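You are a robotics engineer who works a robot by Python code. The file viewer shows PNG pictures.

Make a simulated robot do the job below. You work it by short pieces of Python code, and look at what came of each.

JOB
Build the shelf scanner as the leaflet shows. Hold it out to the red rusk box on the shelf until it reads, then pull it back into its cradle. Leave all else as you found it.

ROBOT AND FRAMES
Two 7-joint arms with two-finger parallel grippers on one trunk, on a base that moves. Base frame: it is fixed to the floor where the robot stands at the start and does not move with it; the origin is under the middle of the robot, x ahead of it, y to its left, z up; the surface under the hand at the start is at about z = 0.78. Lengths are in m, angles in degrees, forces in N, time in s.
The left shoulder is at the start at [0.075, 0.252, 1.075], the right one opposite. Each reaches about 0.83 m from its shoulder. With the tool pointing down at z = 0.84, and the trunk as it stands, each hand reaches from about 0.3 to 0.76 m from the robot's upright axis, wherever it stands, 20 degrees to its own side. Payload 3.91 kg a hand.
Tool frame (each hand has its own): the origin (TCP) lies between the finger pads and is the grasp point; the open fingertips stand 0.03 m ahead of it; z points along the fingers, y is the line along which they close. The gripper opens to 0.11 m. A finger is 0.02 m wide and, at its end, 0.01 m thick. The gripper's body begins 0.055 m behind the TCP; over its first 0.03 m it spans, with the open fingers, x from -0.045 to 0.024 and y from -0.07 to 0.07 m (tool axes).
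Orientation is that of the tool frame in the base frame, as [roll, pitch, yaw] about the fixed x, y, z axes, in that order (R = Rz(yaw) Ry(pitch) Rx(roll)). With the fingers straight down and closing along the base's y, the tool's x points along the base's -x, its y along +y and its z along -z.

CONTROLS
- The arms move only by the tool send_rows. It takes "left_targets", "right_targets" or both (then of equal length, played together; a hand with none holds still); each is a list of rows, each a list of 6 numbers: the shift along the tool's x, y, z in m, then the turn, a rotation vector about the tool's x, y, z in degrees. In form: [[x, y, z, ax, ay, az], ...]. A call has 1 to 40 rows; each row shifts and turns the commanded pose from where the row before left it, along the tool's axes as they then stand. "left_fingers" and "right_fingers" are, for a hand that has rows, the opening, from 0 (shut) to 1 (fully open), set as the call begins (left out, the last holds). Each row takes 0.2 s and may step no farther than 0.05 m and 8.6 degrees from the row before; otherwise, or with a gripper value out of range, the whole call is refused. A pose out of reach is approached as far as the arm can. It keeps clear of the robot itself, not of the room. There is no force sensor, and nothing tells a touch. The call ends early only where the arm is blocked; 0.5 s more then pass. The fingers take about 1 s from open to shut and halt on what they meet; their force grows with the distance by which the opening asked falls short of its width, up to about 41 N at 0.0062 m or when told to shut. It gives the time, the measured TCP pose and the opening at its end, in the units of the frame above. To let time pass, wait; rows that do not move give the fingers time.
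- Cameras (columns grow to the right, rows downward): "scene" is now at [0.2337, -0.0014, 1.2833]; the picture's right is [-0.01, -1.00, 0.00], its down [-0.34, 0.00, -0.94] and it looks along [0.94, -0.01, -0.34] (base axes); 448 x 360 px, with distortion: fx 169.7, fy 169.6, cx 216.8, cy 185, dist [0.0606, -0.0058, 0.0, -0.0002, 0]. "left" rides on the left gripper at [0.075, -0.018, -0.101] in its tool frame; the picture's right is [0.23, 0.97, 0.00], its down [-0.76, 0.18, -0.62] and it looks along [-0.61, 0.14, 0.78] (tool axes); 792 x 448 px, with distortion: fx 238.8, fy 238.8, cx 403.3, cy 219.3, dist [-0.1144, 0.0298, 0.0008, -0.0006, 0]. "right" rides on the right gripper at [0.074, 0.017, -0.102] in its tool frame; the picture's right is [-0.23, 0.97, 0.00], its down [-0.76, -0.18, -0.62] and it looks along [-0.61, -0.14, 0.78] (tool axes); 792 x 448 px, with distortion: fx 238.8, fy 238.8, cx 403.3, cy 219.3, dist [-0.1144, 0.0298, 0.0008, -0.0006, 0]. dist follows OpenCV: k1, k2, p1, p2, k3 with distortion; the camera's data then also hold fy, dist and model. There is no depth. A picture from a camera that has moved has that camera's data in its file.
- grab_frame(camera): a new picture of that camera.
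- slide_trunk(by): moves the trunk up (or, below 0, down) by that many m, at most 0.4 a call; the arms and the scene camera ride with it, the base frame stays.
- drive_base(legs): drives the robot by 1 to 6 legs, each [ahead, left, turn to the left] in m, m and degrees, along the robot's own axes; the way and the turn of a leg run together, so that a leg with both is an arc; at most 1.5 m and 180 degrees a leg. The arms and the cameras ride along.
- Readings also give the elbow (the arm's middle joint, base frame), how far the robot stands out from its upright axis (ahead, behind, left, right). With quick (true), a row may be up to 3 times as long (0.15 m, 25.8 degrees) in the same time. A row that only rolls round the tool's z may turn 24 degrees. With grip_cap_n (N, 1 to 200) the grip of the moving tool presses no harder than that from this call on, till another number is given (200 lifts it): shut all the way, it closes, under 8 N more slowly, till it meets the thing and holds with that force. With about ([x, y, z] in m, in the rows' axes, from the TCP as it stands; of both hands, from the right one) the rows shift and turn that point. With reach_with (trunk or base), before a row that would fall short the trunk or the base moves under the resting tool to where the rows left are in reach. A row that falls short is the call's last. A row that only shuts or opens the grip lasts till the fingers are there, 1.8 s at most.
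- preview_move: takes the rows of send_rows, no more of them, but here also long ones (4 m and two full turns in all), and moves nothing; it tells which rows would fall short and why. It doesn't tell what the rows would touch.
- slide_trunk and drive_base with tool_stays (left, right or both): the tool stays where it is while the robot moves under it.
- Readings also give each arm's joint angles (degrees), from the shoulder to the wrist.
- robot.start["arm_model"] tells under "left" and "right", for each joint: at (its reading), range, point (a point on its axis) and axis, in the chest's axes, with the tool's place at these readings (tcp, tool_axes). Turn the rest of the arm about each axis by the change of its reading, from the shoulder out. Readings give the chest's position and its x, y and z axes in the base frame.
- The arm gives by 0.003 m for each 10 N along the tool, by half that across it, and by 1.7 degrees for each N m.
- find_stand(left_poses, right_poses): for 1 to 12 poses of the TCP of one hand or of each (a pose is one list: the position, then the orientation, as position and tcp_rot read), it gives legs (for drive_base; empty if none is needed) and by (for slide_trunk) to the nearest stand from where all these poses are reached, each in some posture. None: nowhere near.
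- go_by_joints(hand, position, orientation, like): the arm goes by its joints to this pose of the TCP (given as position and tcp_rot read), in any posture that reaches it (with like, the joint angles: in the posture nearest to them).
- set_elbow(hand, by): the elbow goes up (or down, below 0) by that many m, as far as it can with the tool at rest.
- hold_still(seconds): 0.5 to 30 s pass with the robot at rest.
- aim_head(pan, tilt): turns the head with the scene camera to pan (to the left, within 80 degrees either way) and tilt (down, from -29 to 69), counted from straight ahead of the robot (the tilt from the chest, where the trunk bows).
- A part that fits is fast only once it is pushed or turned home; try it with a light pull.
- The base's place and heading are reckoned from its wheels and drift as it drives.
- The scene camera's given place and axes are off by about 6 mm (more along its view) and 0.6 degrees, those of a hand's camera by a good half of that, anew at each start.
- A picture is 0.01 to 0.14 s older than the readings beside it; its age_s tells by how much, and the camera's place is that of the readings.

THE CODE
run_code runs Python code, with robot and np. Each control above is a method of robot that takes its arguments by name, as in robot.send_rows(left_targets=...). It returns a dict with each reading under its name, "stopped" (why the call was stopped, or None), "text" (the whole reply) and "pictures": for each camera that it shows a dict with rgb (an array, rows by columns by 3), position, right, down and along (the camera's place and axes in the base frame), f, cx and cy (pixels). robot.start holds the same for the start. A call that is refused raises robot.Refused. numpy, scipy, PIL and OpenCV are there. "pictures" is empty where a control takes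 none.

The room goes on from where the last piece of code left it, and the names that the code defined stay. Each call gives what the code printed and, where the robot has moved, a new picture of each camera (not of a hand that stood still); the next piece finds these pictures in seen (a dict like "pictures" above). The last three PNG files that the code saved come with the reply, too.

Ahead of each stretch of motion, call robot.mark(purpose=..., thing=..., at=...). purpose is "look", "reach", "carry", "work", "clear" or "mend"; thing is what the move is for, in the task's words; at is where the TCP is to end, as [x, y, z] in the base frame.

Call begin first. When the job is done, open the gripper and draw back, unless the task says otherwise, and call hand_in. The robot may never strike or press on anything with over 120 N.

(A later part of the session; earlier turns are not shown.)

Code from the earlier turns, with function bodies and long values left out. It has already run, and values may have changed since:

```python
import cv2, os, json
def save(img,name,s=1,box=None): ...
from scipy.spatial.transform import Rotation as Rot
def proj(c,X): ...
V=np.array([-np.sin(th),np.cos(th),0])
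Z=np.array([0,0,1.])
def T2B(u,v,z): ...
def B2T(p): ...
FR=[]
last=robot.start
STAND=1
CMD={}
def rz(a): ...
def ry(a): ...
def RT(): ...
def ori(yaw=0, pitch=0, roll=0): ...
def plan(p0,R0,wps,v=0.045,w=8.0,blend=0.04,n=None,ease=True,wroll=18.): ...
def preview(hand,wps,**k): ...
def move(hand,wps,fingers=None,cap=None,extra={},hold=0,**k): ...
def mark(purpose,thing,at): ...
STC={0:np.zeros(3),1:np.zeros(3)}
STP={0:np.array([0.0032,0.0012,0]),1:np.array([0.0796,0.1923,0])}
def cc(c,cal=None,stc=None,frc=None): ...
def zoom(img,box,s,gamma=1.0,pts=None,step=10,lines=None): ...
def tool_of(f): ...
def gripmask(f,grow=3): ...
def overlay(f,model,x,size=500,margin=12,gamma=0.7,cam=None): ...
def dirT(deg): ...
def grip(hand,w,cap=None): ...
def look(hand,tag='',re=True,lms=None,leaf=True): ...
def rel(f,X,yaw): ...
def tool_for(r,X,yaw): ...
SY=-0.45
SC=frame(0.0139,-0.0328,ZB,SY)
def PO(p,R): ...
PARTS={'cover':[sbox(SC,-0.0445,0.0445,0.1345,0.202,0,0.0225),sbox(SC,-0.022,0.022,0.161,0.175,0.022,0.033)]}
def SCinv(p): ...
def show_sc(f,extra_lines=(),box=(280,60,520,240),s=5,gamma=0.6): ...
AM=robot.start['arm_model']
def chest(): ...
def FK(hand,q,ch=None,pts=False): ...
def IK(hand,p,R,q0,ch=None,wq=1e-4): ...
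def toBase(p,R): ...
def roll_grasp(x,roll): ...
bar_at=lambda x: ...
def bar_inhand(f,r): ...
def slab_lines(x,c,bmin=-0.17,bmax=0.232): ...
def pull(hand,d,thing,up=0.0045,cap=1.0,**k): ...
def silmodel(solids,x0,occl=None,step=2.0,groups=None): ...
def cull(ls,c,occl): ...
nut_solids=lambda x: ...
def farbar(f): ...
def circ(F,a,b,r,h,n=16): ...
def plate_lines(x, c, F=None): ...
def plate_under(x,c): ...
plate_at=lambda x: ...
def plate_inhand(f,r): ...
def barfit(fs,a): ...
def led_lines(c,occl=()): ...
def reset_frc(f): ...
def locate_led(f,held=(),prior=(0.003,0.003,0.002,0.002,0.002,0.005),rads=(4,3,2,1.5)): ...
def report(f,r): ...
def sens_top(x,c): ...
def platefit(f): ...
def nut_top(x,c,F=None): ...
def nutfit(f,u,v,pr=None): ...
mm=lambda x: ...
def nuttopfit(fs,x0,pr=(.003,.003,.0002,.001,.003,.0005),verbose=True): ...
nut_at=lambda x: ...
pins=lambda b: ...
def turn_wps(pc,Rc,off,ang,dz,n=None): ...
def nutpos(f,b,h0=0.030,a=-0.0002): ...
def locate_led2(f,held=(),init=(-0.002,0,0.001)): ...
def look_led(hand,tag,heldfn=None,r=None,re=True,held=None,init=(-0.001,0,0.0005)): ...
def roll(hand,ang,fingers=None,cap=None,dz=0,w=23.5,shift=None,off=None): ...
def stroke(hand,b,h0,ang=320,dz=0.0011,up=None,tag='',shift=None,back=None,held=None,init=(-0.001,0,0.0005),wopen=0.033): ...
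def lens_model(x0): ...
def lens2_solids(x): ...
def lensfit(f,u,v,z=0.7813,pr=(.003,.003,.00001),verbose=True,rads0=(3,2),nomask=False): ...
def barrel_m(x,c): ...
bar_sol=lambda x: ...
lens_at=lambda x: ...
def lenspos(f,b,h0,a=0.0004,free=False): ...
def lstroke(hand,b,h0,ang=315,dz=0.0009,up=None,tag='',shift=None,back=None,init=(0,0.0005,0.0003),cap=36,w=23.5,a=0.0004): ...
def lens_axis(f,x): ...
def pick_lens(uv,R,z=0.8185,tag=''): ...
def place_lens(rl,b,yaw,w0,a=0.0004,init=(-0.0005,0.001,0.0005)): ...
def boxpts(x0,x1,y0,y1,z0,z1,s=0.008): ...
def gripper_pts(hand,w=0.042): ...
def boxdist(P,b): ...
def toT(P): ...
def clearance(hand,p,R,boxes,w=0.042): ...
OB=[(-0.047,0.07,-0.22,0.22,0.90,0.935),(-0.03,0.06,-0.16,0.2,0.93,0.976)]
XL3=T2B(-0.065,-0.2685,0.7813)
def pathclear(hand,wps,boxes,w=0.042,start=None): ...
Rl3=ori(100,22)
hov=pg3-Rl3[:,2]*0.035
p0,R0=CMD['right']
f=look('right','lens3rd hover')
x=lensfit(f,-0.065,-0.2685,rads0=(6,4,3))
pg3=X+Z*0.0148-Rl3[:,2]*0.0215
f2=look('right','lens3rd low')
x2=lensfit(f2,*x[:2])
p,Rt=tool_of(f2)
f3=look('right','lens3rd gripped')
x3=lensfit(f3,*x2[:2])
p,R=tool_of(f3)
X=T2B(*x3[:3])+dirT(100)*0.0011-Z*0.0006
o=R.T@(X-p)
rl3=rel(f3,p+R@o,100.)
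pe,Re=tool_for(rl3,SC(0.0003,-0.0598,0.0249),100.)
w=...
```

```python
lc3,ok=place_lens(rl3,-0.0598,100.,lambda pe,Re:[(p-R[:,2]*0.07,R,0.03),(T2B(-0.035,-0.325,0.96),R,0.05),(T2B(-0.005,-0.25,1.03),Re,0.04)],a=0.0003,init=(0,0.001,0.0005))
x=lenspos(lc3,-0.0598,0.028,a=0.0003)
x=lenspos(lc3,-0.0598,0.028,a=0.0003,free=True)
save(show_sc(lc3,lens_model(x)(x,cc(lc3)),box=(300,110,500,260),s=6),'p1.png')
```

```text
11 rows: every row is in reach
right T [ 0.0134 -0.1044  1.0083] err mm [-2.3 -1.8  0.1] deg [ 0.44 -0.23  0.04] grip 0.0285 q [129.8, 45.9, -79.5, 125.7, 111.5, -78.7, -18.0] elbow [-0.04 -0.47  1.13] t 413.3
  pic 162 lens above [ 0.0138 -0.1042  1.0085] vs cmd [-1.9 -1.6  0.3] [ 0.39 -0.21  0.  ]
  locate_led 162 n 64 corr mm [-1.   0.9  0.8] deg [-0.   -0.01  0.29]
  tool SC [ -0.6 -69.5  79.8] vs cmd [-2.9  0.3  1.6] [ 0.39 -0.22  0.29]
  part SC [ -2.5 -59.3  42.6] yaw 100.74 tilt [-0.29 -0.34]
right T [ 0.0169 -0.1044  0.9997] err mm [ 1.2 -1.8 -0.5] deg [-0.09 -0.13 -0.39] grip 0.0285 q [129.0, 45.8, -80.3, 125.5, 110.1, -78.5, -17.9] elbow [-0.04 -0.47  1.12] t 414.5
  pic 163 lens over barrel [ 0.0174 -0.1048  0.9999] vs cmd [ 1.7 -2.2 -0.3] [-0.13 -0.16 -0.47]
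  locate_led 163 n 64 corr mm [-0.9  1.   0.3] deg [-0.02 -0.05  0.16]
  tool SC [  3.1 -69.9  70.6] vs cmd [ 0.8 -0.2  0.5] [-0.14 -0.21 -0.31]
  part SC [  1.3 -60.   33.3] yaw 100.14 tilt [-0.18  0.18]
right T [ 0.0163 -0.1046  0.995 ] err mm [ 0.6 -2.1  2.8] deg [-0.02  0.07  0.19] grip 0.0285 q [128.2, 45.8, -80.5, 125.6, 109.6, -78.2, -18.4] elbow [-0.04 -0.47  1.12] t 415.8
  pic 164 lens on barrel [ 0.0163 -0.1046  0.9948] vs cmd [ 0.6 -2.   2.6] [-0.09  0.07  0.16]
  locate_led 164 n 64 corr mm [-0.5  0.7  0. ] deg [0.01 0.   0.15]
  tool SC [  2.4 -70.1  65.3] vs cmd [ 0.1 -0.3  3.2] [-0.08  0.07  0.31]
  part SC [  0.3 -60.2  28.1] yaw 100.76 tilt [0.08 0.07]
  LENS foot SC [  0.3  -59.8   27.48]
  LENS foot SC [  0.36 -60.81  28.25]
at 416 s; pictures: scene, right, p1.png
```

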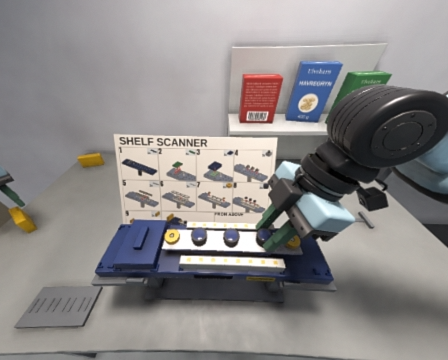

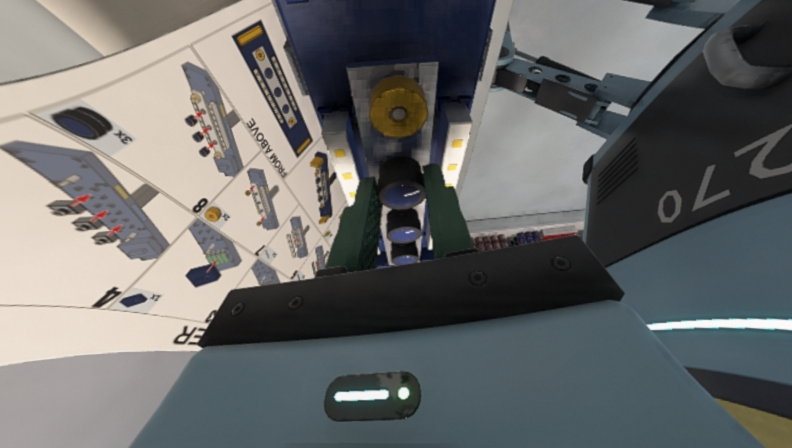

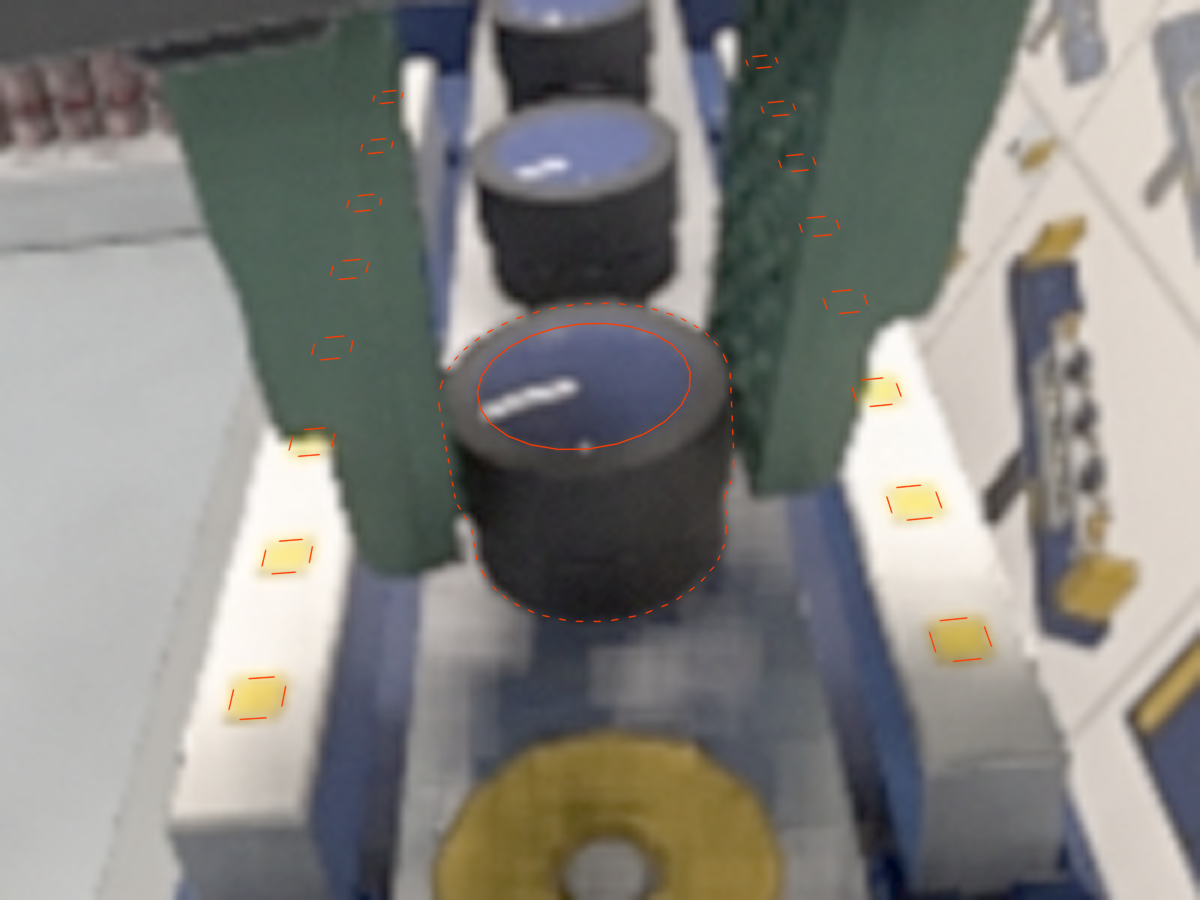

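```python
pc,Rc=CMD['right']
mark('work','screw third lens onto its barrel',SC(0,-0.06,0.062))
move('right',[(pc+Z*0.003,Rc)],v=0.01)
grip('right',0.037,cap=36)
pv=SC(0.0003,-0.0599,0.0645)
move('right',[(pv,ori(115))],v=0.01)
roll('right',128)
lr=look_led('right','lens3 regrip',held=lens_at(np.r_[B2T(SC(0,-0.06,0.028)),0]),re=False,init=(0,0.001,0.0005))
x=lenspos(lr,-0.0598,0.028,a=0.0003)
save(show_sc(lr,lens_model(x)(x,cc(lr)),box=(300,80,500,240),s=6),'p1.png')
```

```text
right T [ 0.0163 -0.1046  0.995 ] err mm [ 0.6 -2.1 -0.2] deg [-0.02  0.07  0.19] grip 0.0285 q [128.2, 45.7, -80.5, 125.7, 109.6, -78.3, -18.3] elbow [-0.04 -0.47  1.12] t 416.2
right T [ 0.0157 -0.1026  0.9939] err mm [ 0.  -0.  -1.3] deg [-0.2   0.51  0.27] grip 0.0372 q [128.6, 45.6, -81.0, 125.4, 110.2, -78.0, -18.5] elbow [-0.04 -0.47  1.12] t 416.8
right T [ 0.014  -0.0938  0.9935] err mm [ 0.3 -1.1 -1. ] deg [-0.08  0.18 -0.12] grip 0.0372 q [136.6, 32.0, -87.2, 121.8, 107.2, -92.3, -23.8] elbow [-0.01 -0.4   1.16] t 418.3
right T [ 0.0139 -0.0948  0.9924] err mm [ 0.1 -2.1 -2.1] deg [0.05 0.31 0.08] grip 0.0372 q [125.7, 30.6, -75.3, 122.0, 102.9, -102.1, -149.1] elbow [ 0.   -0.39  1.11] t 419.8
  pic 165 lens3 regrip [ 0.0139 -0.0945  0.9937] vs cmd [ 0.2 -1.8 -0.8] [0.1  0.31 0.04]
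  locate_led 165 n 64 corr mm [-0.6  1.3  0.8] deg [-0.01 -0.    0.23]
  tool SC [ -0.1 -59.5  65. ] vs cmd [-0.4  0.5  0.5] [0.1  0.31 0.27]
  LENS foot SC [  0.31 -59.81  27.45]
at 420 s; pictures: scene, right, p1.png
```

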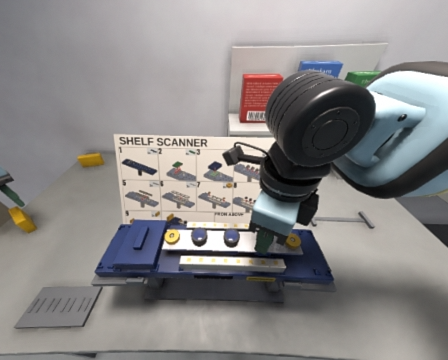

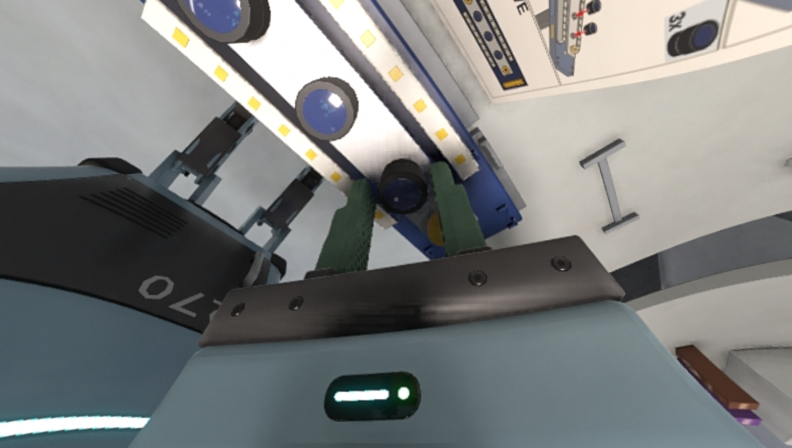

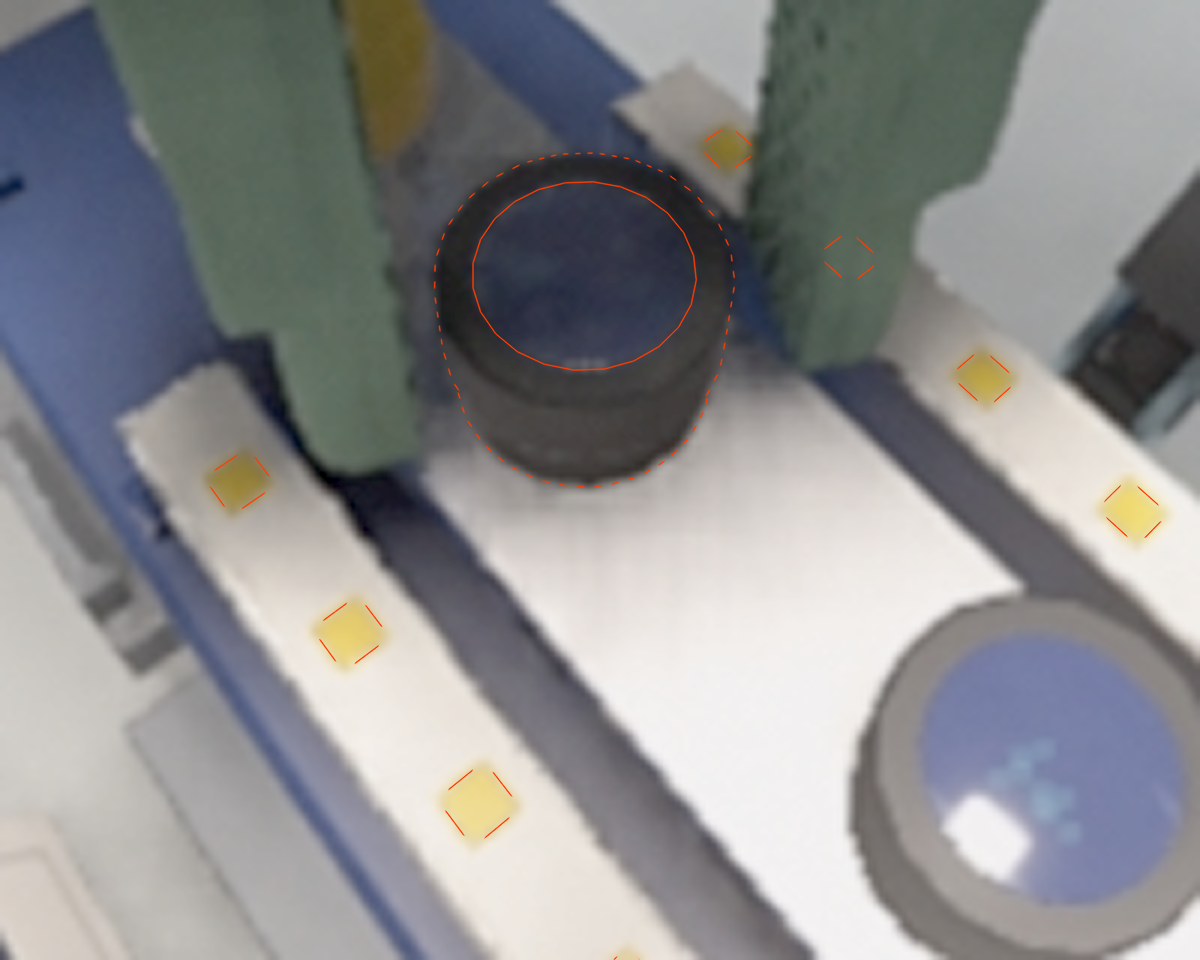

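```python
grip('right',0.0,cap=36)
roll('right',-30,dz=-0.002,w=10)
roll('right',-280,dz=-0.0004)
le3=look_led('right','lens3 stroke 1',held=lens_at(np.r_[B2T(SC(0,-0.06,0.027)),0]),re=False,init=(0,0.001,0.0005))
x=lenspos(le3,-0.0598,0.027,a=0.0003)
if SCinv(T2B(*x[:3]))[2]<0.0274:
    lf3,x=lstroke('right',-0.0598,0.026,ang=310,tag='2c',init=(0,0.001,0.0005),a=0.0003)
    lg3,x=lstroke('right',-0.0598,0.0255,ang=310,tag='3c',up=0.0005,init=(0,0.001,0.0005),a=0.0003)
```

```text
right T [ 0.0142 -0.0948  0.9924] err mm [ 0.4 -2.1 -2.1] deg [ 0.14  0.27 -0.02] grip 0.0285 q [125.7, 30.6, -75.3, 122.0, 102.9, -102.1, -149.1] elbow [ 0.   -0.39  1.11] t 420.7
right T [ 0.0142 -0.095   0.9923] err mm [ 0.5 -2.3 -0.2] deg [0.42 0.27 0.08] grip 0.0285 q [128.7, 31.2, -77.5, 121.9, 104.3, -100.0, -119.8] elbow [ 0.   -0.4   1.12] t 421.7
right T [ 0.0144 -0.0924  0.993 ] err mm [0.6 0.3 0.9] deg [ 0.37  0.16 -0.12] grip 0.0285 q [154.6, 30.4, -106.0, 121.9, 115.8, -77.0, 152.3] elbow [-0.04 -0.39  1.24] t 424.4
  pic 166 lens3 stroke 1 [ 0.0143 -0.0931  0.9928] vs cmd [ 0.6 -0.4  0.7] [ 0.37  0.15 -0.15]
  locate_led 166 n 64 corr mm [-0.7 -0.5  0.6] deg [-0.    0.02  0.09]
  tool SC [  0.2 -59.8  63.9] vs cmd [-0.1  0.1  1.8] [ 0.37  0.17 -0.06]
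  LENS foot SC [  0.29 -59.8   26.88]
right T [ 0.0132 -0.094   0.9914] err mm [-0.5 -1.3 -0.7] deg [ 0.24  0.21 -0.12] grip 0.0367 q [154.4, 30.5, -106.2, 122.1, 115.5, -76.8, 152.5] elbow [-0.04 -0.39  1.24] t 425.0
right T [ 0.0144 -0.0948  0.9922] err mm [ 0.7 -2.1 -0.8] deg [-0.04  0.36 -0.02] grip 0.0367 q [126.7, 30.6, -75.5, 121.7, 103.5, -102.1, -149.2] elbow [ 0.01 -0.39  1.11] t 428.4
right T [ 0.0143 -0.0946  0.9923] err mm [ 0.6 -1.9 -0.7] deg [-0.04  0.36  0.08] grip 0.0284 q [126.7, 30.6, -75.5, 121.7, 103.5, -102.1, -149.4] elbow [ 0.01 -0.39  1.11] t 429.1
right T [ 0.0137 -0.0946  0.9915] err mm [-0.1 -1.9 -0.6] deg [0.01 0.22 0.08] grip 0.0284 q [154.9, 30.2, -106.5, 122.1, 116.0, -76.8, 152.1] elbow [-0.04 -0.39  1.24] t 432.4
  pic 167 lens stroke 2c [ 0.0137 -0.0947  0.9917] vs cmd [-0.  -2.  -0.4] [0.02 0.25 0.02]
  locate_led 167 n 64 corr mm [0.5 0.2 0.3] deg [-0.01  0.02  0.29]
  tool SC [  0.8 -60.7  62.5] vs cmd [ 0.4 -0.8  0.4] [0.01 0.27 0.31]
  LENS foot SC [  0.3  -59.8   25.85]
right T [ 0.0146 -0.0945  0.9922] err mm [ 0.9 -1.8  0.1] deg [ 0.01  0.22 -0.12] grip 0.0355 q [154.9, 30.1, -106.4, 122.0, 116.0, -76.9, 152.3] elbow [-0.04 -0.39  1.24] t 432.9
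right T [ 0.0144 -0.094   0.9915] err mm [ 0.6 -1.3 -1.1] deg [-0.09  0.49  0.28] grip 0.0355 q [127.8, 30.6, -75.7, 121.6, 104.3, -101.9, -149.5] elbow [ 0.01 -0.39  1.11] t 436.2
right T [ 0.0145 -0.094   0.9912] err mm [ 0.7 -1.3 -1.4] deg [ 0.05  0.54 -0.12] grip 0.0286 q [127.7, 30.7, -75.8, 121.6, 104.3, -101.8, -149.2] elbow [ 0.01 -0.39  1.11] t 436.9
right T [ 0.0144 -0.0946  0.9901] err mm [ 0.7 -1.9 -1.6] deg [-0.08  0.18 -0.12] grip 0.0285 q [154.7, 30.6, -104.9, 121.9, 116.1, -78.4, 152.5] elbow [-0.04 -0.4   1.23] t 440.2
  pic 168 lens stroke 3c [ 0.0144 -0.0944  0.99  ] vs cmd [ 0.7 -1.7 -1.7] [-0.05  0.24 -0.18]
  locate_led 168 n 64 corr mm [-0.4  0.   1.3] deg [0.01 0.01 0.33]
  tool SC [  0.6 -60.6  61.8] vs cmd [ 0.3 -0.7  0.1] [-0.04  0.25  0.15]
  LENS foot SC [  0.29 -59.8   25.11]
at 440 s; pictures: scene, right
```

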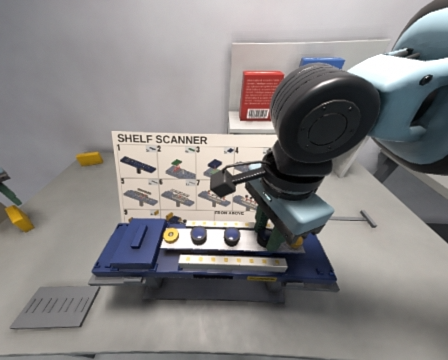

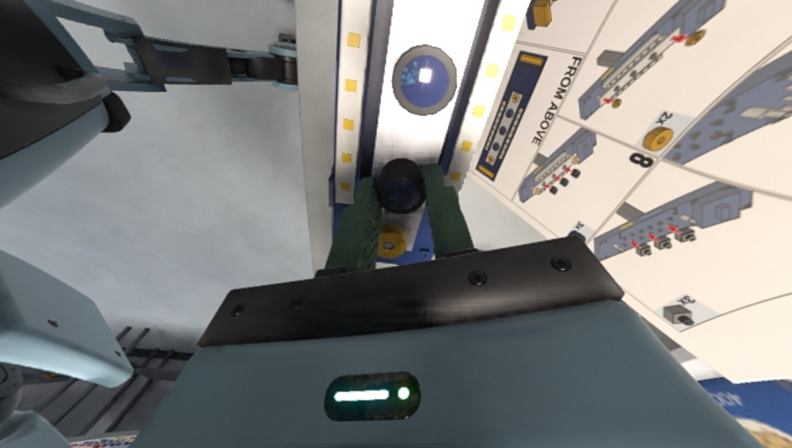

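```python
lh3,x=lstroke('right',-0.0598,0.025,ang=280,tag='4c',up=0.0005,dz=0.0005,init=(0,0.001,0.0008),a=0.0003,cap=200,w=20)
save(np.hstack([show_sc(f,[],box=(340,130,460,230),s=6,gamma=0.45) for f in (lg3,lh3)]),'p1.png')
# the leaflet's last pictures, from the nearest views
save(zoom(FR[132],(200,0,380,200),6,0.9,step=0)[::-1,::-1],'p2.png')
```

```text
right T [ 0.013  -0.0938  0.9896] err mm [-0.7 -1.1 -2.1] deg [-0.03  0.32 -0.02] grip 0.0355 q [154.5, 30.4, -105.0, 122.0, 115.9, -78.2, 152.7] elbow [-0.04 -0.39  1.23] t 440.7
right T [ 0.0144 -0.0936  0.9906] err mm [ 0.7 -0.9 -1.6] deg [-0.03  0.22  0.08] grip 0.0355 q [126.5, 30.4, -75.4, 121.7, 103.3, -102.3, -119.2] elbow [ 0.01 -0.39  1.11] t 443.7
right T [ 0.0142 -0.0934  0.9906] err mm [ 0.5 -0.7 -1.6] deg [0.11 0.19 0.18] grip 0.0286 q [126.5, 30.5, -75.3, 121.8, 103.3, -102.2, -119.3] elbow [ 0.01 -0.39  1.11] t 444.2
right T [ 0.0141 -0.0919  0.9897] err mm [ 0.4  0.8 -2. ] deg [0.29 0.34 0.78] grip 0.0286 q [153.8, 30.9, -104.0, 122.0, 115.7, -78.7, 151.9] elbow [-0.04 -0.39  1.23] t 447.5
  pic 169 lens stroke 4c [ 0.0144 -0.0926  0.9896] vs cmd [ 0.6  0.1 -2.1] [0.35 0.31 0.78]
  locate_led 169 n 64 corr mm [-0.4 -1.5  0.5] deg [-0.01  0.02  0.31]
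  tool SC [  0.5 -60.3  60.9] vs cmd [ 0.2 -0.4 -0.8] [0.34 0.34 1.09]
  LENS foot SC [  0.29 -59.8   24.5 ]
at 447 s; pictures: scene, p1.png, p2.png
```

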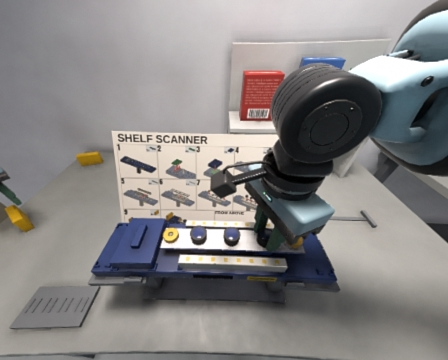

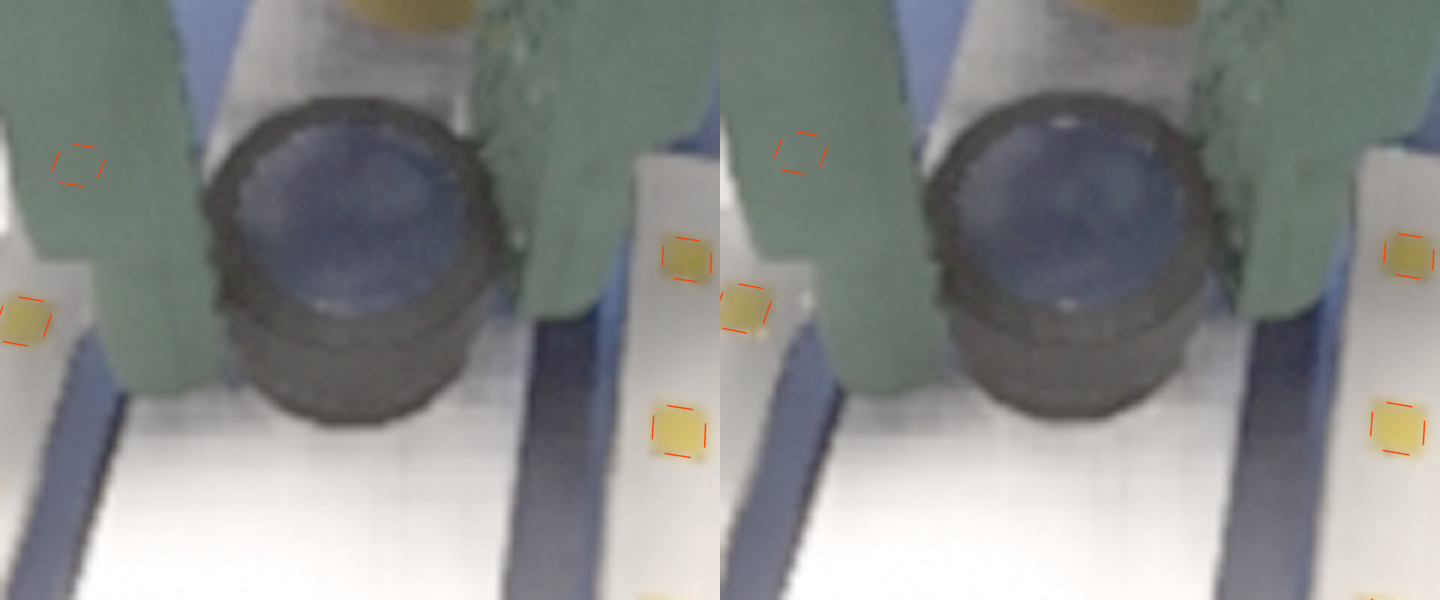

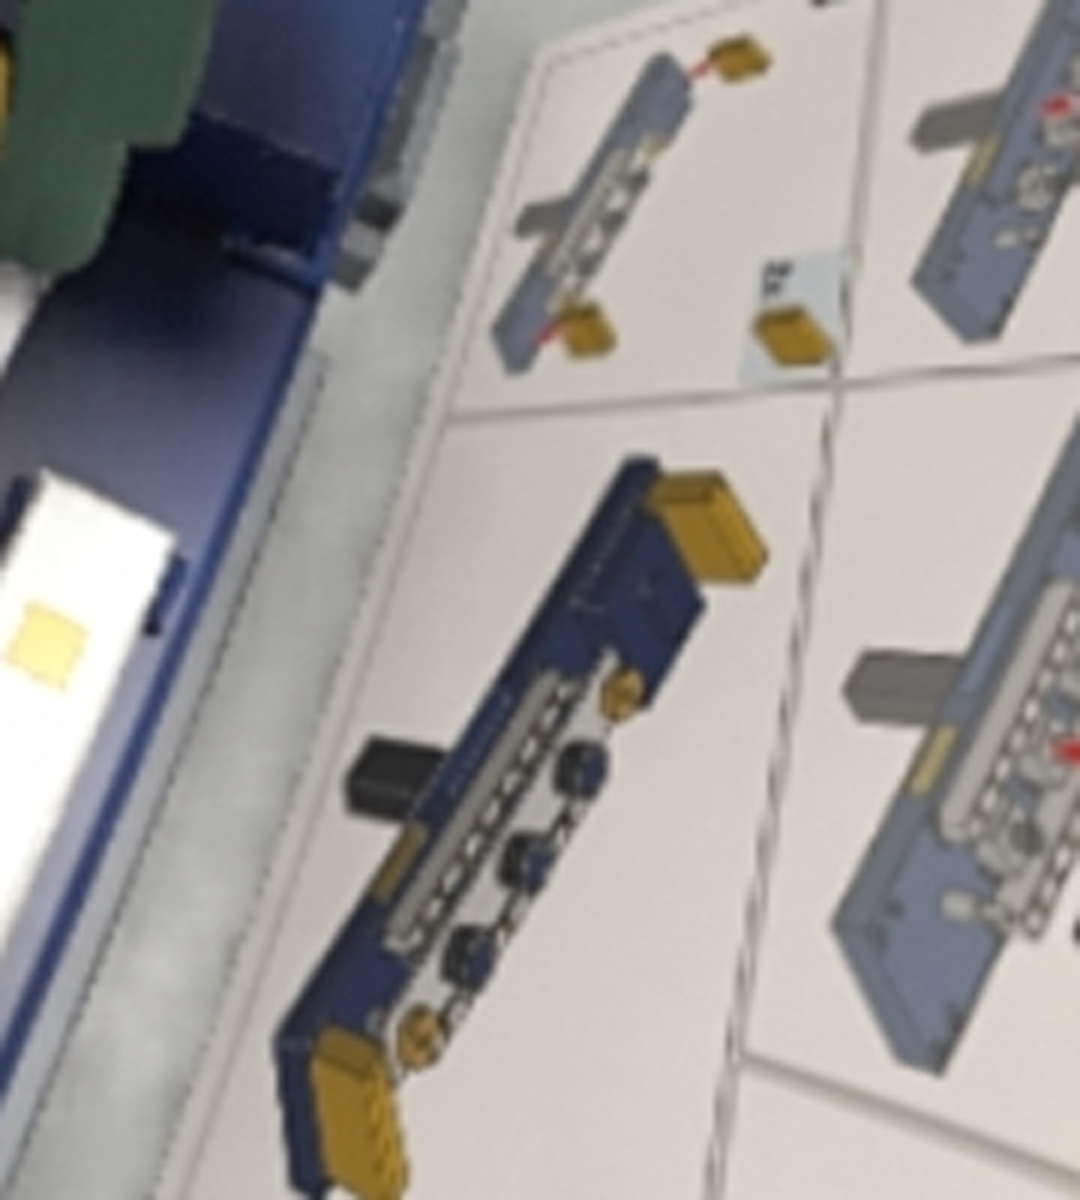

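```python
PARTS['l3']=lens_at(np.r_[B2T(SC(0.0003,-0.06,0.025)),0])
X=T2B(0.014,0.0,0.87); cands=[]
for f in FR:
    try: c=cc(f)
    except Exception as e: continue
    d=X-c['position']
    if d@c['along']<0.3*np.linalg.norm(d): continue
    q=proj(c,X[None])[0]; H,W=f['rgb'].shape[:2]
    if not np.isfinite(q).all() or not(5<q[0]<W-5 and 5<q[1]<H-5): continue
    if gripmask(f,1)[int(q[1]),int(q[0])]: continue
    dT=RT().T@d; el=np.degrees(np.arctan2(-dT[2],abs(dT[0])))
    if el<45: cands.append((np.linalg.norm(d),f['id'],f['cam'],f.get('tag'),round(el),np.round(B2T(c['position']),2),np.round(q)))
cands.sort(key=lambda t:t[0])
for t in cands[:25]: print(round(t[0],2),*t[1:])
```

```text
0.53 82 right bar2 hover 16 [ 0.31 -0.44  0.95] [753. 443.]
at 447 s; pictures: none, as the robot has not moved
```

```python
X=T2B(0.0,0.0,0.85); cands=[]
for f in FR:
    c=cc(f); d=X-c['position']
    if d@c['along']<0.2*np.linalg.norm(d): continue
    q=proj(c,X[None])[0]; H,W=f['rgb'].shape[:2]
    if not np.isfinite(q).all() or not(0<q[0]<W and 0<q[1]<H): continue
    dT=RT().T@d; el=np.degrees(np.arctan2(-dT[2],abs(dT[0])))
    if el<58: cands.append((np.linalg.norm(d),f['id'],f['cam'],f.get('tag'),round(el),np.round(B2T(c['position']),2),np.round(q),int(gripmask(f,1)[int(q[1]),int(q[0])])))
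cands.sort(key=lambda t:t[4])
for t in cands[:30]: print(round(t[0],2),*t[1:])
```

```text
0.52 70 left bar1 gripped 16 [0.27 0.44 0.93] [149. 397.] 1
0.55 82 right bar2 hover 19 [ 0.31 -0.44  0.95] [745. 418.] 0
0.55 90 right bar2 hover 19 [ 0.31 -0.44  0.95] [751. 420.] 0
0.53 69 left bar1 hover 22 [0.27 0.45 0.96] [166. 370.] 1
0.52 98 right plate low 22 [ 0.18 -0.48  0.92] [595. 405.] 1
0.51 99 right plate gripped 22 [ 0.18 -0.48  0.92] [595. 406.] 1
0.52 100 right plate lifted 28 [ 0.18 -0.48  0.95] [586. 386.] 1
0.52 97 right plate hover 29 [ 0.18 -0.48  0.95] [582. 388.] 1
0.39 160 right lens3rd low 29 [-0.06 -0.39  0.88] [370. 331.] 1
0.39 161 right lens3rd gripped 29 [-0.06 -0.39  0.88] [370. 331.] 1
0.68 137 left bumper1 hover 34 [0.2  0.64 0.98] [437. 402.] 1
0.49 150 right lens2 low 36 [-0.09 -0.47  0.92] [439. 424.] 1
0.49 151 right lens2 gripped 36 [-0.09 -0.47  0.92] [439. 424.] 1
0.41 159 right lens3rd hover 44 [-0.06 -0.4   0.91] [372. 313.] 1
0.49 149 right lens2 hover 46 [-0.1  -0.47  0.95] [438. 402.] 1
0.37 12 left cell1 at 51 [-0.07  0.35  0.94] [387. 392.] 1
0.37 13 left cell1 gripped 51 [-0.07  0.35  0.94] [387. 392.] 1
at 447 s; pictures: none, as the robot has not moved
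```

```python
for f in FR:
    if f['cam']=='scene' or f['id']<10: print(f['id'],f['cam'],f.get('tag'),f['stand'],np.round(B2T(cc(f)['position']),2))
def crop3(f,X,half,size=450,gamma=0.5):
    c=cc(f); q=proj(c,X[None])[0]; H,W=f['rgb'].shape[:2]
    x0=int(np.clip(q[0]-half,0,W-2*half)); y0=int(np.clip(q[1]-half,0,H-2*half))
    im=cv2.resize(zoom(f,(x0,y0,x0+2*half,y0+2*half),size/(2*half),gamma,step=0),(size,size))
    return im if f['cam']=='scene' else im[::-1,::-1]
X=T2B(0.014,0.0,0.87)
sc=[f for f in FR if f['cam']=='scene'][:4]
save(np.vstack([np.hstack([crop3(f,X,50) for f in sc[:3]]),np.hstack([crop3(FR[i],X,70) for i in (82,90,70)])]),'p1.png')
```

```text
0 scene start 0 [-0.23 -0.13  1.28]
1 right start 0 [-0.11 -0.34  1.31]
2 left start 0 [-0.19 -0.06  1.37]
3 scene stand1 1 [-0.21 -0.01  1.28]
4 left stand1 1 [-0.16  0.05  1.37]
5 right stand1 1 [-0.18 -0.25  1.31]
6 left leafA 1 [0.02 0.07 1.09]
7 left leafB 1 [0.04 0.06 1.08]
8 scene tilt42 1 [-0.23 -0.01  1.24]
9 left seats 1 [-0.03  0.17  1.1 ]
37 scene after cells 1 [-0.23 -0.01  1.24]
46 scene after cover 1 [-0.23 -0.01  1.24]
58 scene standL 2 [-0.16  0.17  1.25]
61 scene standL pan 2 [-0.12  0.23  1.26]
71 scene standM 3 [-0.15 -0.01  1.24]
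86 scene bar1 down 3 [-0.16 -0.01  1.24]
105 scene plate down 3 [-0.15 -0.01  1.24]
at 447 s; pictures: p1.png
```

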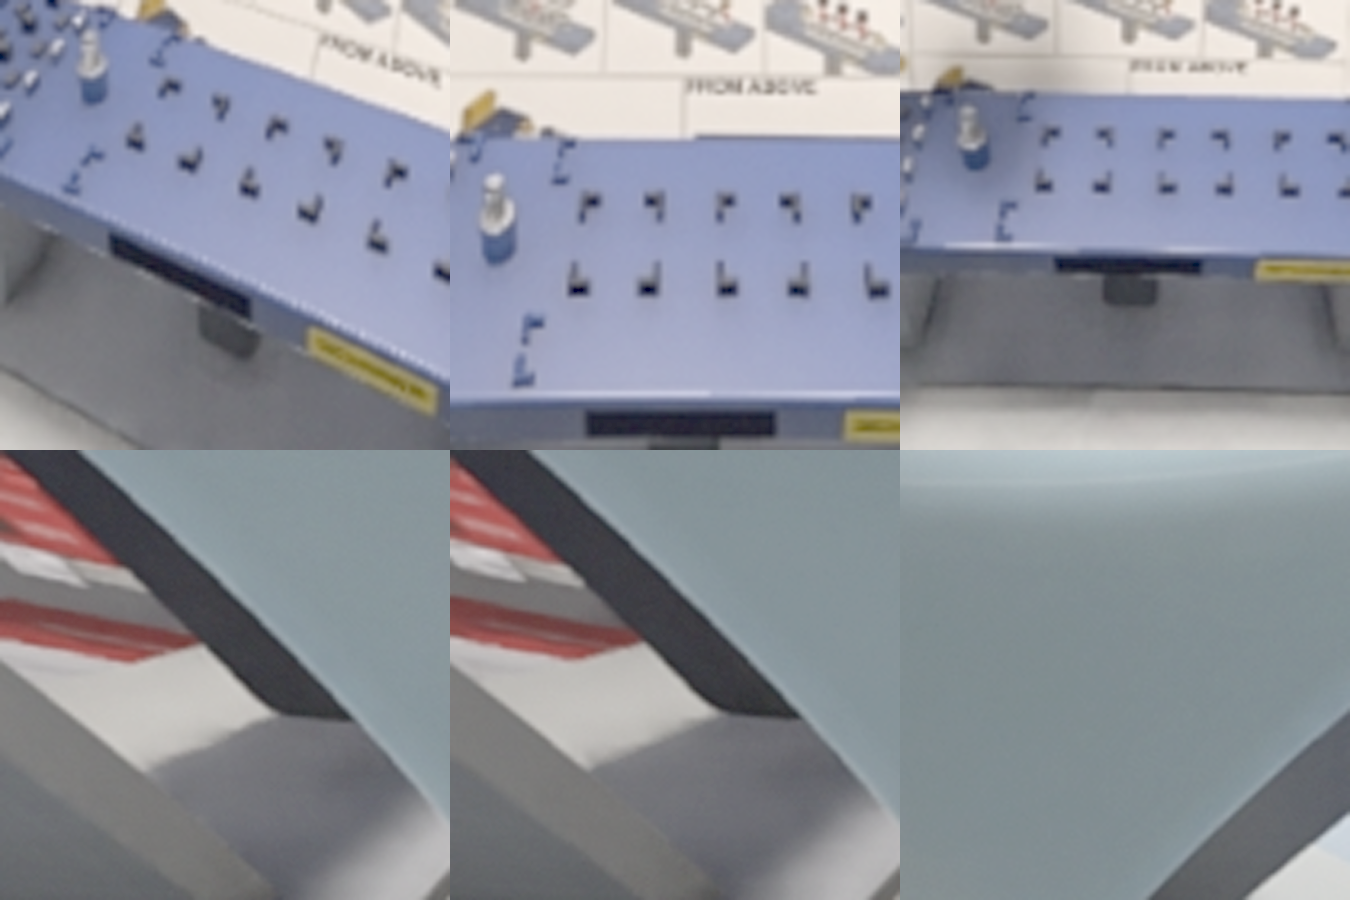

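```python
CH0=chest(); AX0=T2B(-0.37,0,0)
def standnow():
    x,y,h=last['robot x, y, heading']; s=STC[STAND]; o=STP[STAND]; Q=rz(np.degrees(s[2]))
    p=o+Q@(np.array([x,y,0])-o)+[s[0],s[1],0]; return B2T(p)[:2],h+np.degrees(s[2])+22.1
print(standnow(),B2T(CH0[0]))
(su,sv),sh_=standnow(); AX0=T2B(su,sv,0)
def chest_at(u,v,hd):
    Q=rz(hd-sh_); return T2B(u,v,0)+Q@(CH0[0]-AX0),Q@CH0[1]
BC=T2B(0.4646,-0.144,1.021)
def scan_frame(D,th,ph=0,ro=0):
    Rs=RT()@rz(ph)@ry(90+th)@rz(ro)   # columns a,b,h
    return BC-Rs[:,2]*(D+0.045),Rs
HB=0.031
def grasp_rel(gam,hz=-0.018-0.0155):
    # tool pose in the scanner's frame: from the front, camera up, fingers tipped up by gam
    return np.array([0.0,HB,hz]), RT().T@ori(180,-(90+gam))
def tool_from_sc(Os,Rs,g): return Os+Rs@g[0],Rs@g[1]
g=grasp_rel(10); print(np.round(g[1],2))
print(np.round(RT().T@scan_frame(0.15,25)[1],2))
rng=np.random.default_rng(0)
def bestIK(hand,p,R,ch,n=10,seeds=()):
    rg=np.array(AM[hand]['range']); out=[]
    for q0 in list(seeds)+[rg[:,0]+(rg[:,1]-rg[:,0])*rng.uniform(0.2,0.8,7) for _ in range(n)]:
        q,e=IK(hand,p,R,q0,ch)
        if e<1e-3: out.append((np.minimum(q-rg[:,0],rg[:,1]-q).min(),q))
    out.sort(key=lambda t:-t[0]); return out
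for st in ((-0.37,0,0),(-0.31,0.05,0),(-0.31,0.05,15),(-0.33,-0.05,25)):
    ch=chest_at(*st); print('stand',st)
    for D,th in ((0.25,25),(0.15,25),(0.10,20)):
        p,R=tool_from_sc(*scan_frame(D,th),g)
        o=bestIK('right',p,R,ch,n=0,seeds=[[140,20,-80,60,100,-100,-85],[150,10,-100,60,110,-90,-85],[160,10,-130,60,140,-90,-85],[130,40,-60,60,80,-100,-85]])
        print('  ',D,th,np.round(B2T(p),3),[(round(m),np.round(q)) for m,q in o[:1]])
```

```text
(array([-0.37  , -0.0053]), np.float64(0.5776712898477037)) [-0.3146 -0.0016  1.0827]
[[-0.17 -0.    0.98]
 [ 0.   -1.   -0.  ]
 [ 0.98  0.    0.17]]
[[-0.42 -0.    0.91]
 [ 0.    1.    0.  ]
 [-0.91  0.   -0.42]]
stand (-0.37, 0, 0)
   0.25 25 [ 0.167 -0.113  1.16 ] [(4, array([ 161.,   11., -115.,   55.,  140., -111., -138.]))]
   0.15 25 [ 0.258 -0.113  1.118] []
   0.1 20 [ 0.297 -0.113  1.082] []
stand (-0.31, 0.05, 0)
   0.25 25 [ 0.167 -0.113  1.16 ] [(3, array([ 167.,   25., -113.,   78.,  140., -108., -131.]))]
   0.15 25 [ 0.258 -0.113  1.118] [(6, array([ 157.,   15., -119.,   55.,  136., -109., -145.]))]
   0.1 20 [ 0.297 -0.113  1.082] [(13, array([ 153.,   12., -122.,   49.,  134., -102., -150.]))]
stand (-0.31, 0.05, 15)
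   0.25 25 [ 0.167 -0.113  1.16 ] [(1, array([ 166.,   49., -104.,   94.,  135., -114., -114.]))]
   0.15 25 [ 0.258 -0.113  1.118] [(3, array([ 167.,   40., -125.,   78.,  134., -106., -134.]))]
   0.1 20 [ 0.297 -0.113  1.082] [(6, array([ 164.,   38., -128.,   75.,  130.,  -99., -138.]))]
stand (-0.33, -0.05, 25)
   0.25 25 [ 0.167 -0.113  1.16 ] [(1, array([ 160.,   49.,  -96.,   94.,  134., -114., -100.]))]
   0.15 25 [ 0.258 -0.113  1.118] [(2, array([ 168.,   40., -126.,   78.,  136., -104., -125.]))]
   0.1 20 [ 0.297 -0.113  1.082] [(6, array([ 150.,   45., -101.,   75.,  115., -109., -122.]))]
at 447 s; pictures: none, as the robot has not moved
```

```python
def POb(p,R): return PO(*toBase(p,R))
def leg2T(legs):
    (u,v),h=standnow()
    for a,l,t in legs:
        u,v=np.array([u,v])+rz(h+t/2)[:2,:2]@[a,l]; h+=t
    return np.round([u,v,h],3)
Os0,Rs0=SC(0,0,0),RT()@rz(SY)
for gam in (10,18):
    g=grasp_rel(gam,-0.018-0.02)
    pg,Rg=tool_from_sc(Os0,Rs0,g)
    poses=[(pg-Rg[:,2]*0.07,Rg),(pg,Rg),(pg+Z*0.04,Rg)]
    for th in (20,30):
        P=poses+[tool_from_sc(*scan_frame(D,th),g) for D in (0.25,0.17,0.10)]
        r=robot.find_stand(right_poses=[POb(*x) for x in P])
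        print(gam,th,{k:v for k,v in r.items() if k in('legs','by','text')}, leg2T(r['legs']) if r.get('legs') else '')
```

```text
10 20 {'text': 'legs: [[0.15, 0.225, 0.0]]\nby: 0.1', 'legs': [[0.15, 0.225, 0.0]], 'by': 0.1} [-0.222  0.221  0.578]
10 30 {'text': 'legs: [[0.225, 0.3, 0.0]]\nby: 0.1', 'legs': [[0.225, 0.3, 0.0]], 'by': 0.1} [-0.148  0.297  0.578]
18 20 {'text': 'legs: [[0.075, 0.0, 0.0], [0.0, 0.0, 15.0]]\nby: 0.1', 'legs': [[0.075, 0.0, 0.0], [0.0, 0.0, 15.0]], 'by': 0.1} [-0.295 -0.005 15.578]
18 30 {'text': 'legs: [[0.075, 0.0, 0.0], [0.0, 0.0, 15.0]]\nby: 0.1', 'legs': [[0.075, 0.0, 0.0], [0.0, 0.0, 15.0]], 'by': 0.1} [-0.295 -0.005 15.578]
at 447 s; pictures: scene
```

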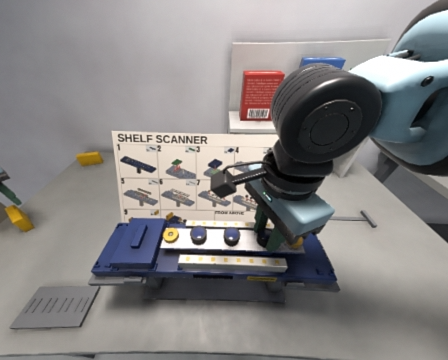

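```python
def fs(hand,P):
    r=robot.find_stand(**{hand+'_poses':[POb(*x) for x in P]})
    if r is None or r.get('legs') is None: return None
    return (leg2T(r['legs']).tolist() if r['legs'] else 'here'),r['by']
for gam in (0,10,18):
    g=grasp_rel(gam,-0.018-0.02)
    pg,Rg=tool_from_sc(Os0,Rs0,g)
    for hand in ('right','left'):
        print(gam,hand,'pregrasp',fs(hand,[(pg-Rg[:,2]*0.07,Rg)]),'grasp',fs(hand,[(pg,Rg)]),'lift',fs(hand,[(pg+Z*0.04,Rg)]))
        for th in (10,25):
            print('     scan',th,[fs(hand,[tool_from_sc(*scan_frame(D,th),g)]) for D in (0.25,0.17,0.10)])
```

```text
code170:2: UserWarning: Gimbal lock detected. Setting third angle to zero since it is not possible to uniquely determine all angles.
  r=robot.find_stand(**{hand+'_poses':[POb(*x) for x in P]})
0 right pregrasp ('here', 0.0) grasp ('here', 0.0) lift ('here', 0.0)
     scan 10 [('here', 0.1), ([-0.296, 0.07, 0.578], 0.0), ([-0.22, -0.004, 0.578], 0.0)]
     scan 25 [([-0.22, -0.004, 0.578], 0.0), ([-0.221, 0.071, 0.578], 0.0), ([-0.22, -0.004, 15.578], 0.0)]
0 left pregrasp ('here', 0.1) grasp ('here', 0.0) lift ('here', 0.0)
     scan 10 [([-0.294, -0.08, 0.578], 0.1), ([-0.218, -0.154, 0.578], 0.0), ([-0.218, -0.229, 0.578], 0.0)]
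     scan 25 [([-0.218, -0.154, 0.578], 0.0), ([-0.218, -0.154, -14.422], 0.0), ([-0.143, -0.228, 0.578], 0.1)]
10 right pregrasp ('here', 0.0) grasp ('here', 0.0) lift ('here', 0.0)
     scan 10 [('here', 0.0), ([-0.295, -0.005, 0.578], 0.0), ([-0.22, -0.004, 0.578], 0.0)]
     scan 25 [([-0.296, 0.07, 0.578], 0.0), ([-0.22, -0.004, 0.578], 0.0), ([-0.22, -0.004, 15.578], 0.0)]
10 left pregrasp ('here', 0.0) grasp ('here', 0.0) lift ('here', 0.0)
     scan 10 [([-0.293, -0.155, 0.578], 0.0), ([-0.294, -0.08, -14.422], 0.0), ([-0.218, -0.154, 0.578], 0.0)]
     scan 25 [([-0.218, -0.154, 0.578], 0.0), ([-0.218, -0.229, 0.578], 0.0), ([-0.143, -0.153, 0.578], 0.1)]
18 right pregrasp ('here', 0.0) grasp ('here', 0.0) lift ('here', 0.0)
     scan 10 [('here', 0.0), ([-0.295, -0.005, 0.578], 0.0), ([-0.296, 0.07, 0.578], 0.0)]
     scan 25 [([-0.295, -0.005, 0.578], 0.0), ([-0.22, -0.004, 0.578], 0.0), ([-0.221, 0.071, 0.578], 0.0)]
18 left pregrasp ('here', 0.0) grasp ('here', 0.0) lift ('here', 0.0)
     scan 10 [([-0.368, -0.155, 0.578], 0.0), ([-0.293, -0.155, 0.578], 0.0), ([-0.218, -0.154, 0.578], 0.0)]
     scan 25 [([-0.218, -0.154, 0.578], 0.0), ([-0.218, -0.154, 0.578], 0.1), ([-0.218, -0.154, -14.422], 0.0)]
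at 447 s; pictures: scene
```

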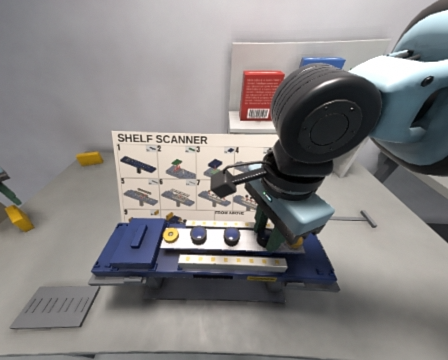

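```python
g=grasp_rel(18,-0.018-0.02)
def sc_path(th=27,Ds=(0.28,0.2,0.13)):
    S=[(Os0,Rs0),(Os0+Z*0.04,Rs0)]
    for O,t in ((T2B(0.02,-0.05,1.04),25),(T2B(0.06,-0.09,1.11),60),(T2B(0.11,-0.125,1.15),95)):
        S.append((O,RT()@ry(t)))
    return S+[scan_frame(D,th) for D in Ds]
def chest_up(ch,dz,unbow):
    Rb=Rot.from_rotvec(-ch[1][:,1]*np.radians(unbow)).as_matrix(); return ch[0]+Z*dz,Rb@ch[1]
for st,dz,ub in (((-0.31,0.0,15),0,0),((-0.31,0.0,15),0.1,12),((-0.31,0.05,0),0.1,12)):
    ch=chest_up(chest_at(*st),dz,ub); P=[tool_from_sc(*s,g) for s in sc_path()]
    q=np.array([150,30,-110,70,125,-100,-130.]); print(st,dz)
    for p,R in P[::-1]:
        q,e=IK('right',p,R,q,ch); pts=FK('right',q,ch,True)[2]
        print('  ',np.round(B2T(p),3),np.round(q),'err',round(e*1e3,1),'elbow',np.round(B2T(pts[3]),2),'wrist',np.round(B2T(pts[5]),2))
```

```text
(-0.31, 0.0, 15) 0
   [ 0.275 -0.113  1.118] [ 159.   36. -110.   75.  125. -106. -127.] err 0.0 elbow [ 0.1  -0.33  1.24] wrist [ 0.3  -0.11  1.31]
   [ 0.212 -0.113  1.149] [ 165.   40. -108.   87.  130. -107. -118.] err 0.0 elbow [ 0.07 -0.36  1.25] wrist [ 0.24 -0.11  1.34]
   [ 0.141 -0.113  1.186] [ 169.   43. -101.   96.  136. -111. -107.] err 0.0 elbow [ 0.05 -0.38  1.26] wrist [ 0.17 -0.11  1.37]
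   [ 0.072 -0.094  1.153] [ 169.   47.  -89.  123.  125. -102.  -86.] err 0.0 elbow [ 0.04 -0.39  1.26] wrist [ 0.03 -0.09  1.34]
   [ 0.027 -0.059  1.091] [ 169.   28.  -85.  143.  104. -103.  -52.] err 23.4 elbow [ 0.06 -0.29  1.3 ] wrist [-0.1  -0.04  1.24]
   [ 0.004 -0.019  1.006] [ 169.  -22. -109.  143.   91. -114.   -1.] err 38.8 elbow [-0.02 -0.02  1.29] wrist [-0.18  0.03  1.03]
   [ 0.014 -0.002  0.932] [ 163.  -22. -126.  143.   73. -114.    1.] err 99.5 elbow [ 0.01 -0.02  1.26] wrist [-0.13  0.02  0.98]
   [ 0.014 -0.002  0.892] [ 155.  -22. -132.  143.   67. -114.    4.] err 112.8 elbow [ 0.04 -0.01  1.22] wrist [-0.12  0.    0.96]
(-0.31, 0.0, 15) 0.1
   [ 0.275 -0.113  1.118] [ 142.   40. -117.   87.  122.  -92. -125.] err 0.0 elbow [ 0.11 -0.35  1.31] wrist [ 0.3  -0.11  1.31]
   [ 0.212 -0.113  1.149] [ 149.   45. -116.  100.  125.  -93. -116.] err 0.0 elbow [ 0.08 -0.38  1.33] wrist [ 0.24 -0.11  1.34]
   [ 0.141 -0.113  1.186] [ 156.   48. -113.  111.  131.  -95. -107.] err 0.0 elbow [ 0.05 -0.4   1.34] wrist [ 0.17 -0.11  1.37]
   [ 0.072 -0.094  1.153] [ 163.   48. -110.  137.  117.  -83.  -83.] err 0.0 elbow [ 0.03 -0.4   1.37] wrist [ 0.03 -0.09  1.34]
   [ 0.027 -0.059  1.091] [ 169.    6. -114.  143.  100.  -77.  -38.] err 58.7 elbow [ 0.   -0.18  1.46] wrist [-0.09  0.01  1.24]
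   [ 0.004 -0.019  1.006] [ 138.  -22. -125.  143.   75. -114.    5.] err 50.4 elbow [ 0.05 -0.01  1.3 ] wrist [-0.15  0.01  1.07]
   [ 0.014 -0.002  0.932] [ 129.  -22. -142.  136.   59. -114.    4.] err 129.4 elbow [ 0.07 -0.01  1.25] wrist [-0.1   0.01  1.  ]
   [ 0.014 -0.002  0.892] [ 120.  -22. -146.  130.   55. -114.    4.] err 134.7 elbow [ 0.08 -0.01  1.21] wrist [-0.1   0.01  0.96]
(-0.31, 0.05, 0) 0.1
   [ 0.275 -0.113  1.118] [ 135.   22. -113.   69.  123.  -94. -138.] err 0.0 elbow [ 0.06 -0.3   1.3 ] wrist [ 0.3  -0.11  1.31]
   [ 0.212 -0.113  1.149] [ 142.   29. -111.   85.  125.  -94. -129.] err 0.0 elbow [ 0.03 -0.33  1.33] wrist [ 0.24 -0.11  1.34]
   [ 0.141 -0.113  1.186] [ 150.   35. -109.   99.  130.  -95. -120.] err 0.0 elbow [-0.01 -0.36  1.36] wrist [ 0.17 -0.11  1.37]
   [ 0.072 -0.094  1.153] [ 156.   40. -106.  130.  114.  -79.  -97.] err 0.0 elbow [-0.04 -0.39  1.37] wrist [ 0.03 -0.09  1.34]
   [ 0.027 -0.059  1.091] [ 169.    9. -117.  143.   88.  -68.  -50.] err 50.4 elbow [-0.06 -0.23  1.46] wrist [-0.08 -0.01  1.24]
   [ 0.004 -0.019  1.006] [ 138.  -22. -128.  143.   57. -114.   -5.] err 51.1 elbow [ 0.04 -0.05  1.3 ] wrist [-0.15  0.01  1.06]
   [ 0.014 -0.002  0.932] [ 128.  -22. -145.  137.   35. -114.   -7.] err 125.0 elbow [ 0.06 -0.06  1.25] wrist [-0.11 -0.01  0.99]
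   [ 0.014 -0.002  0.892] [ 120.  -22. -146.  130.   34. -114.   -9.] err 131.0 elbow [ 0.06 -0.06  1.21] wrist [-0.11  0.01  0.96]
at 447 s; pictures: none, as the robot has not moved
```

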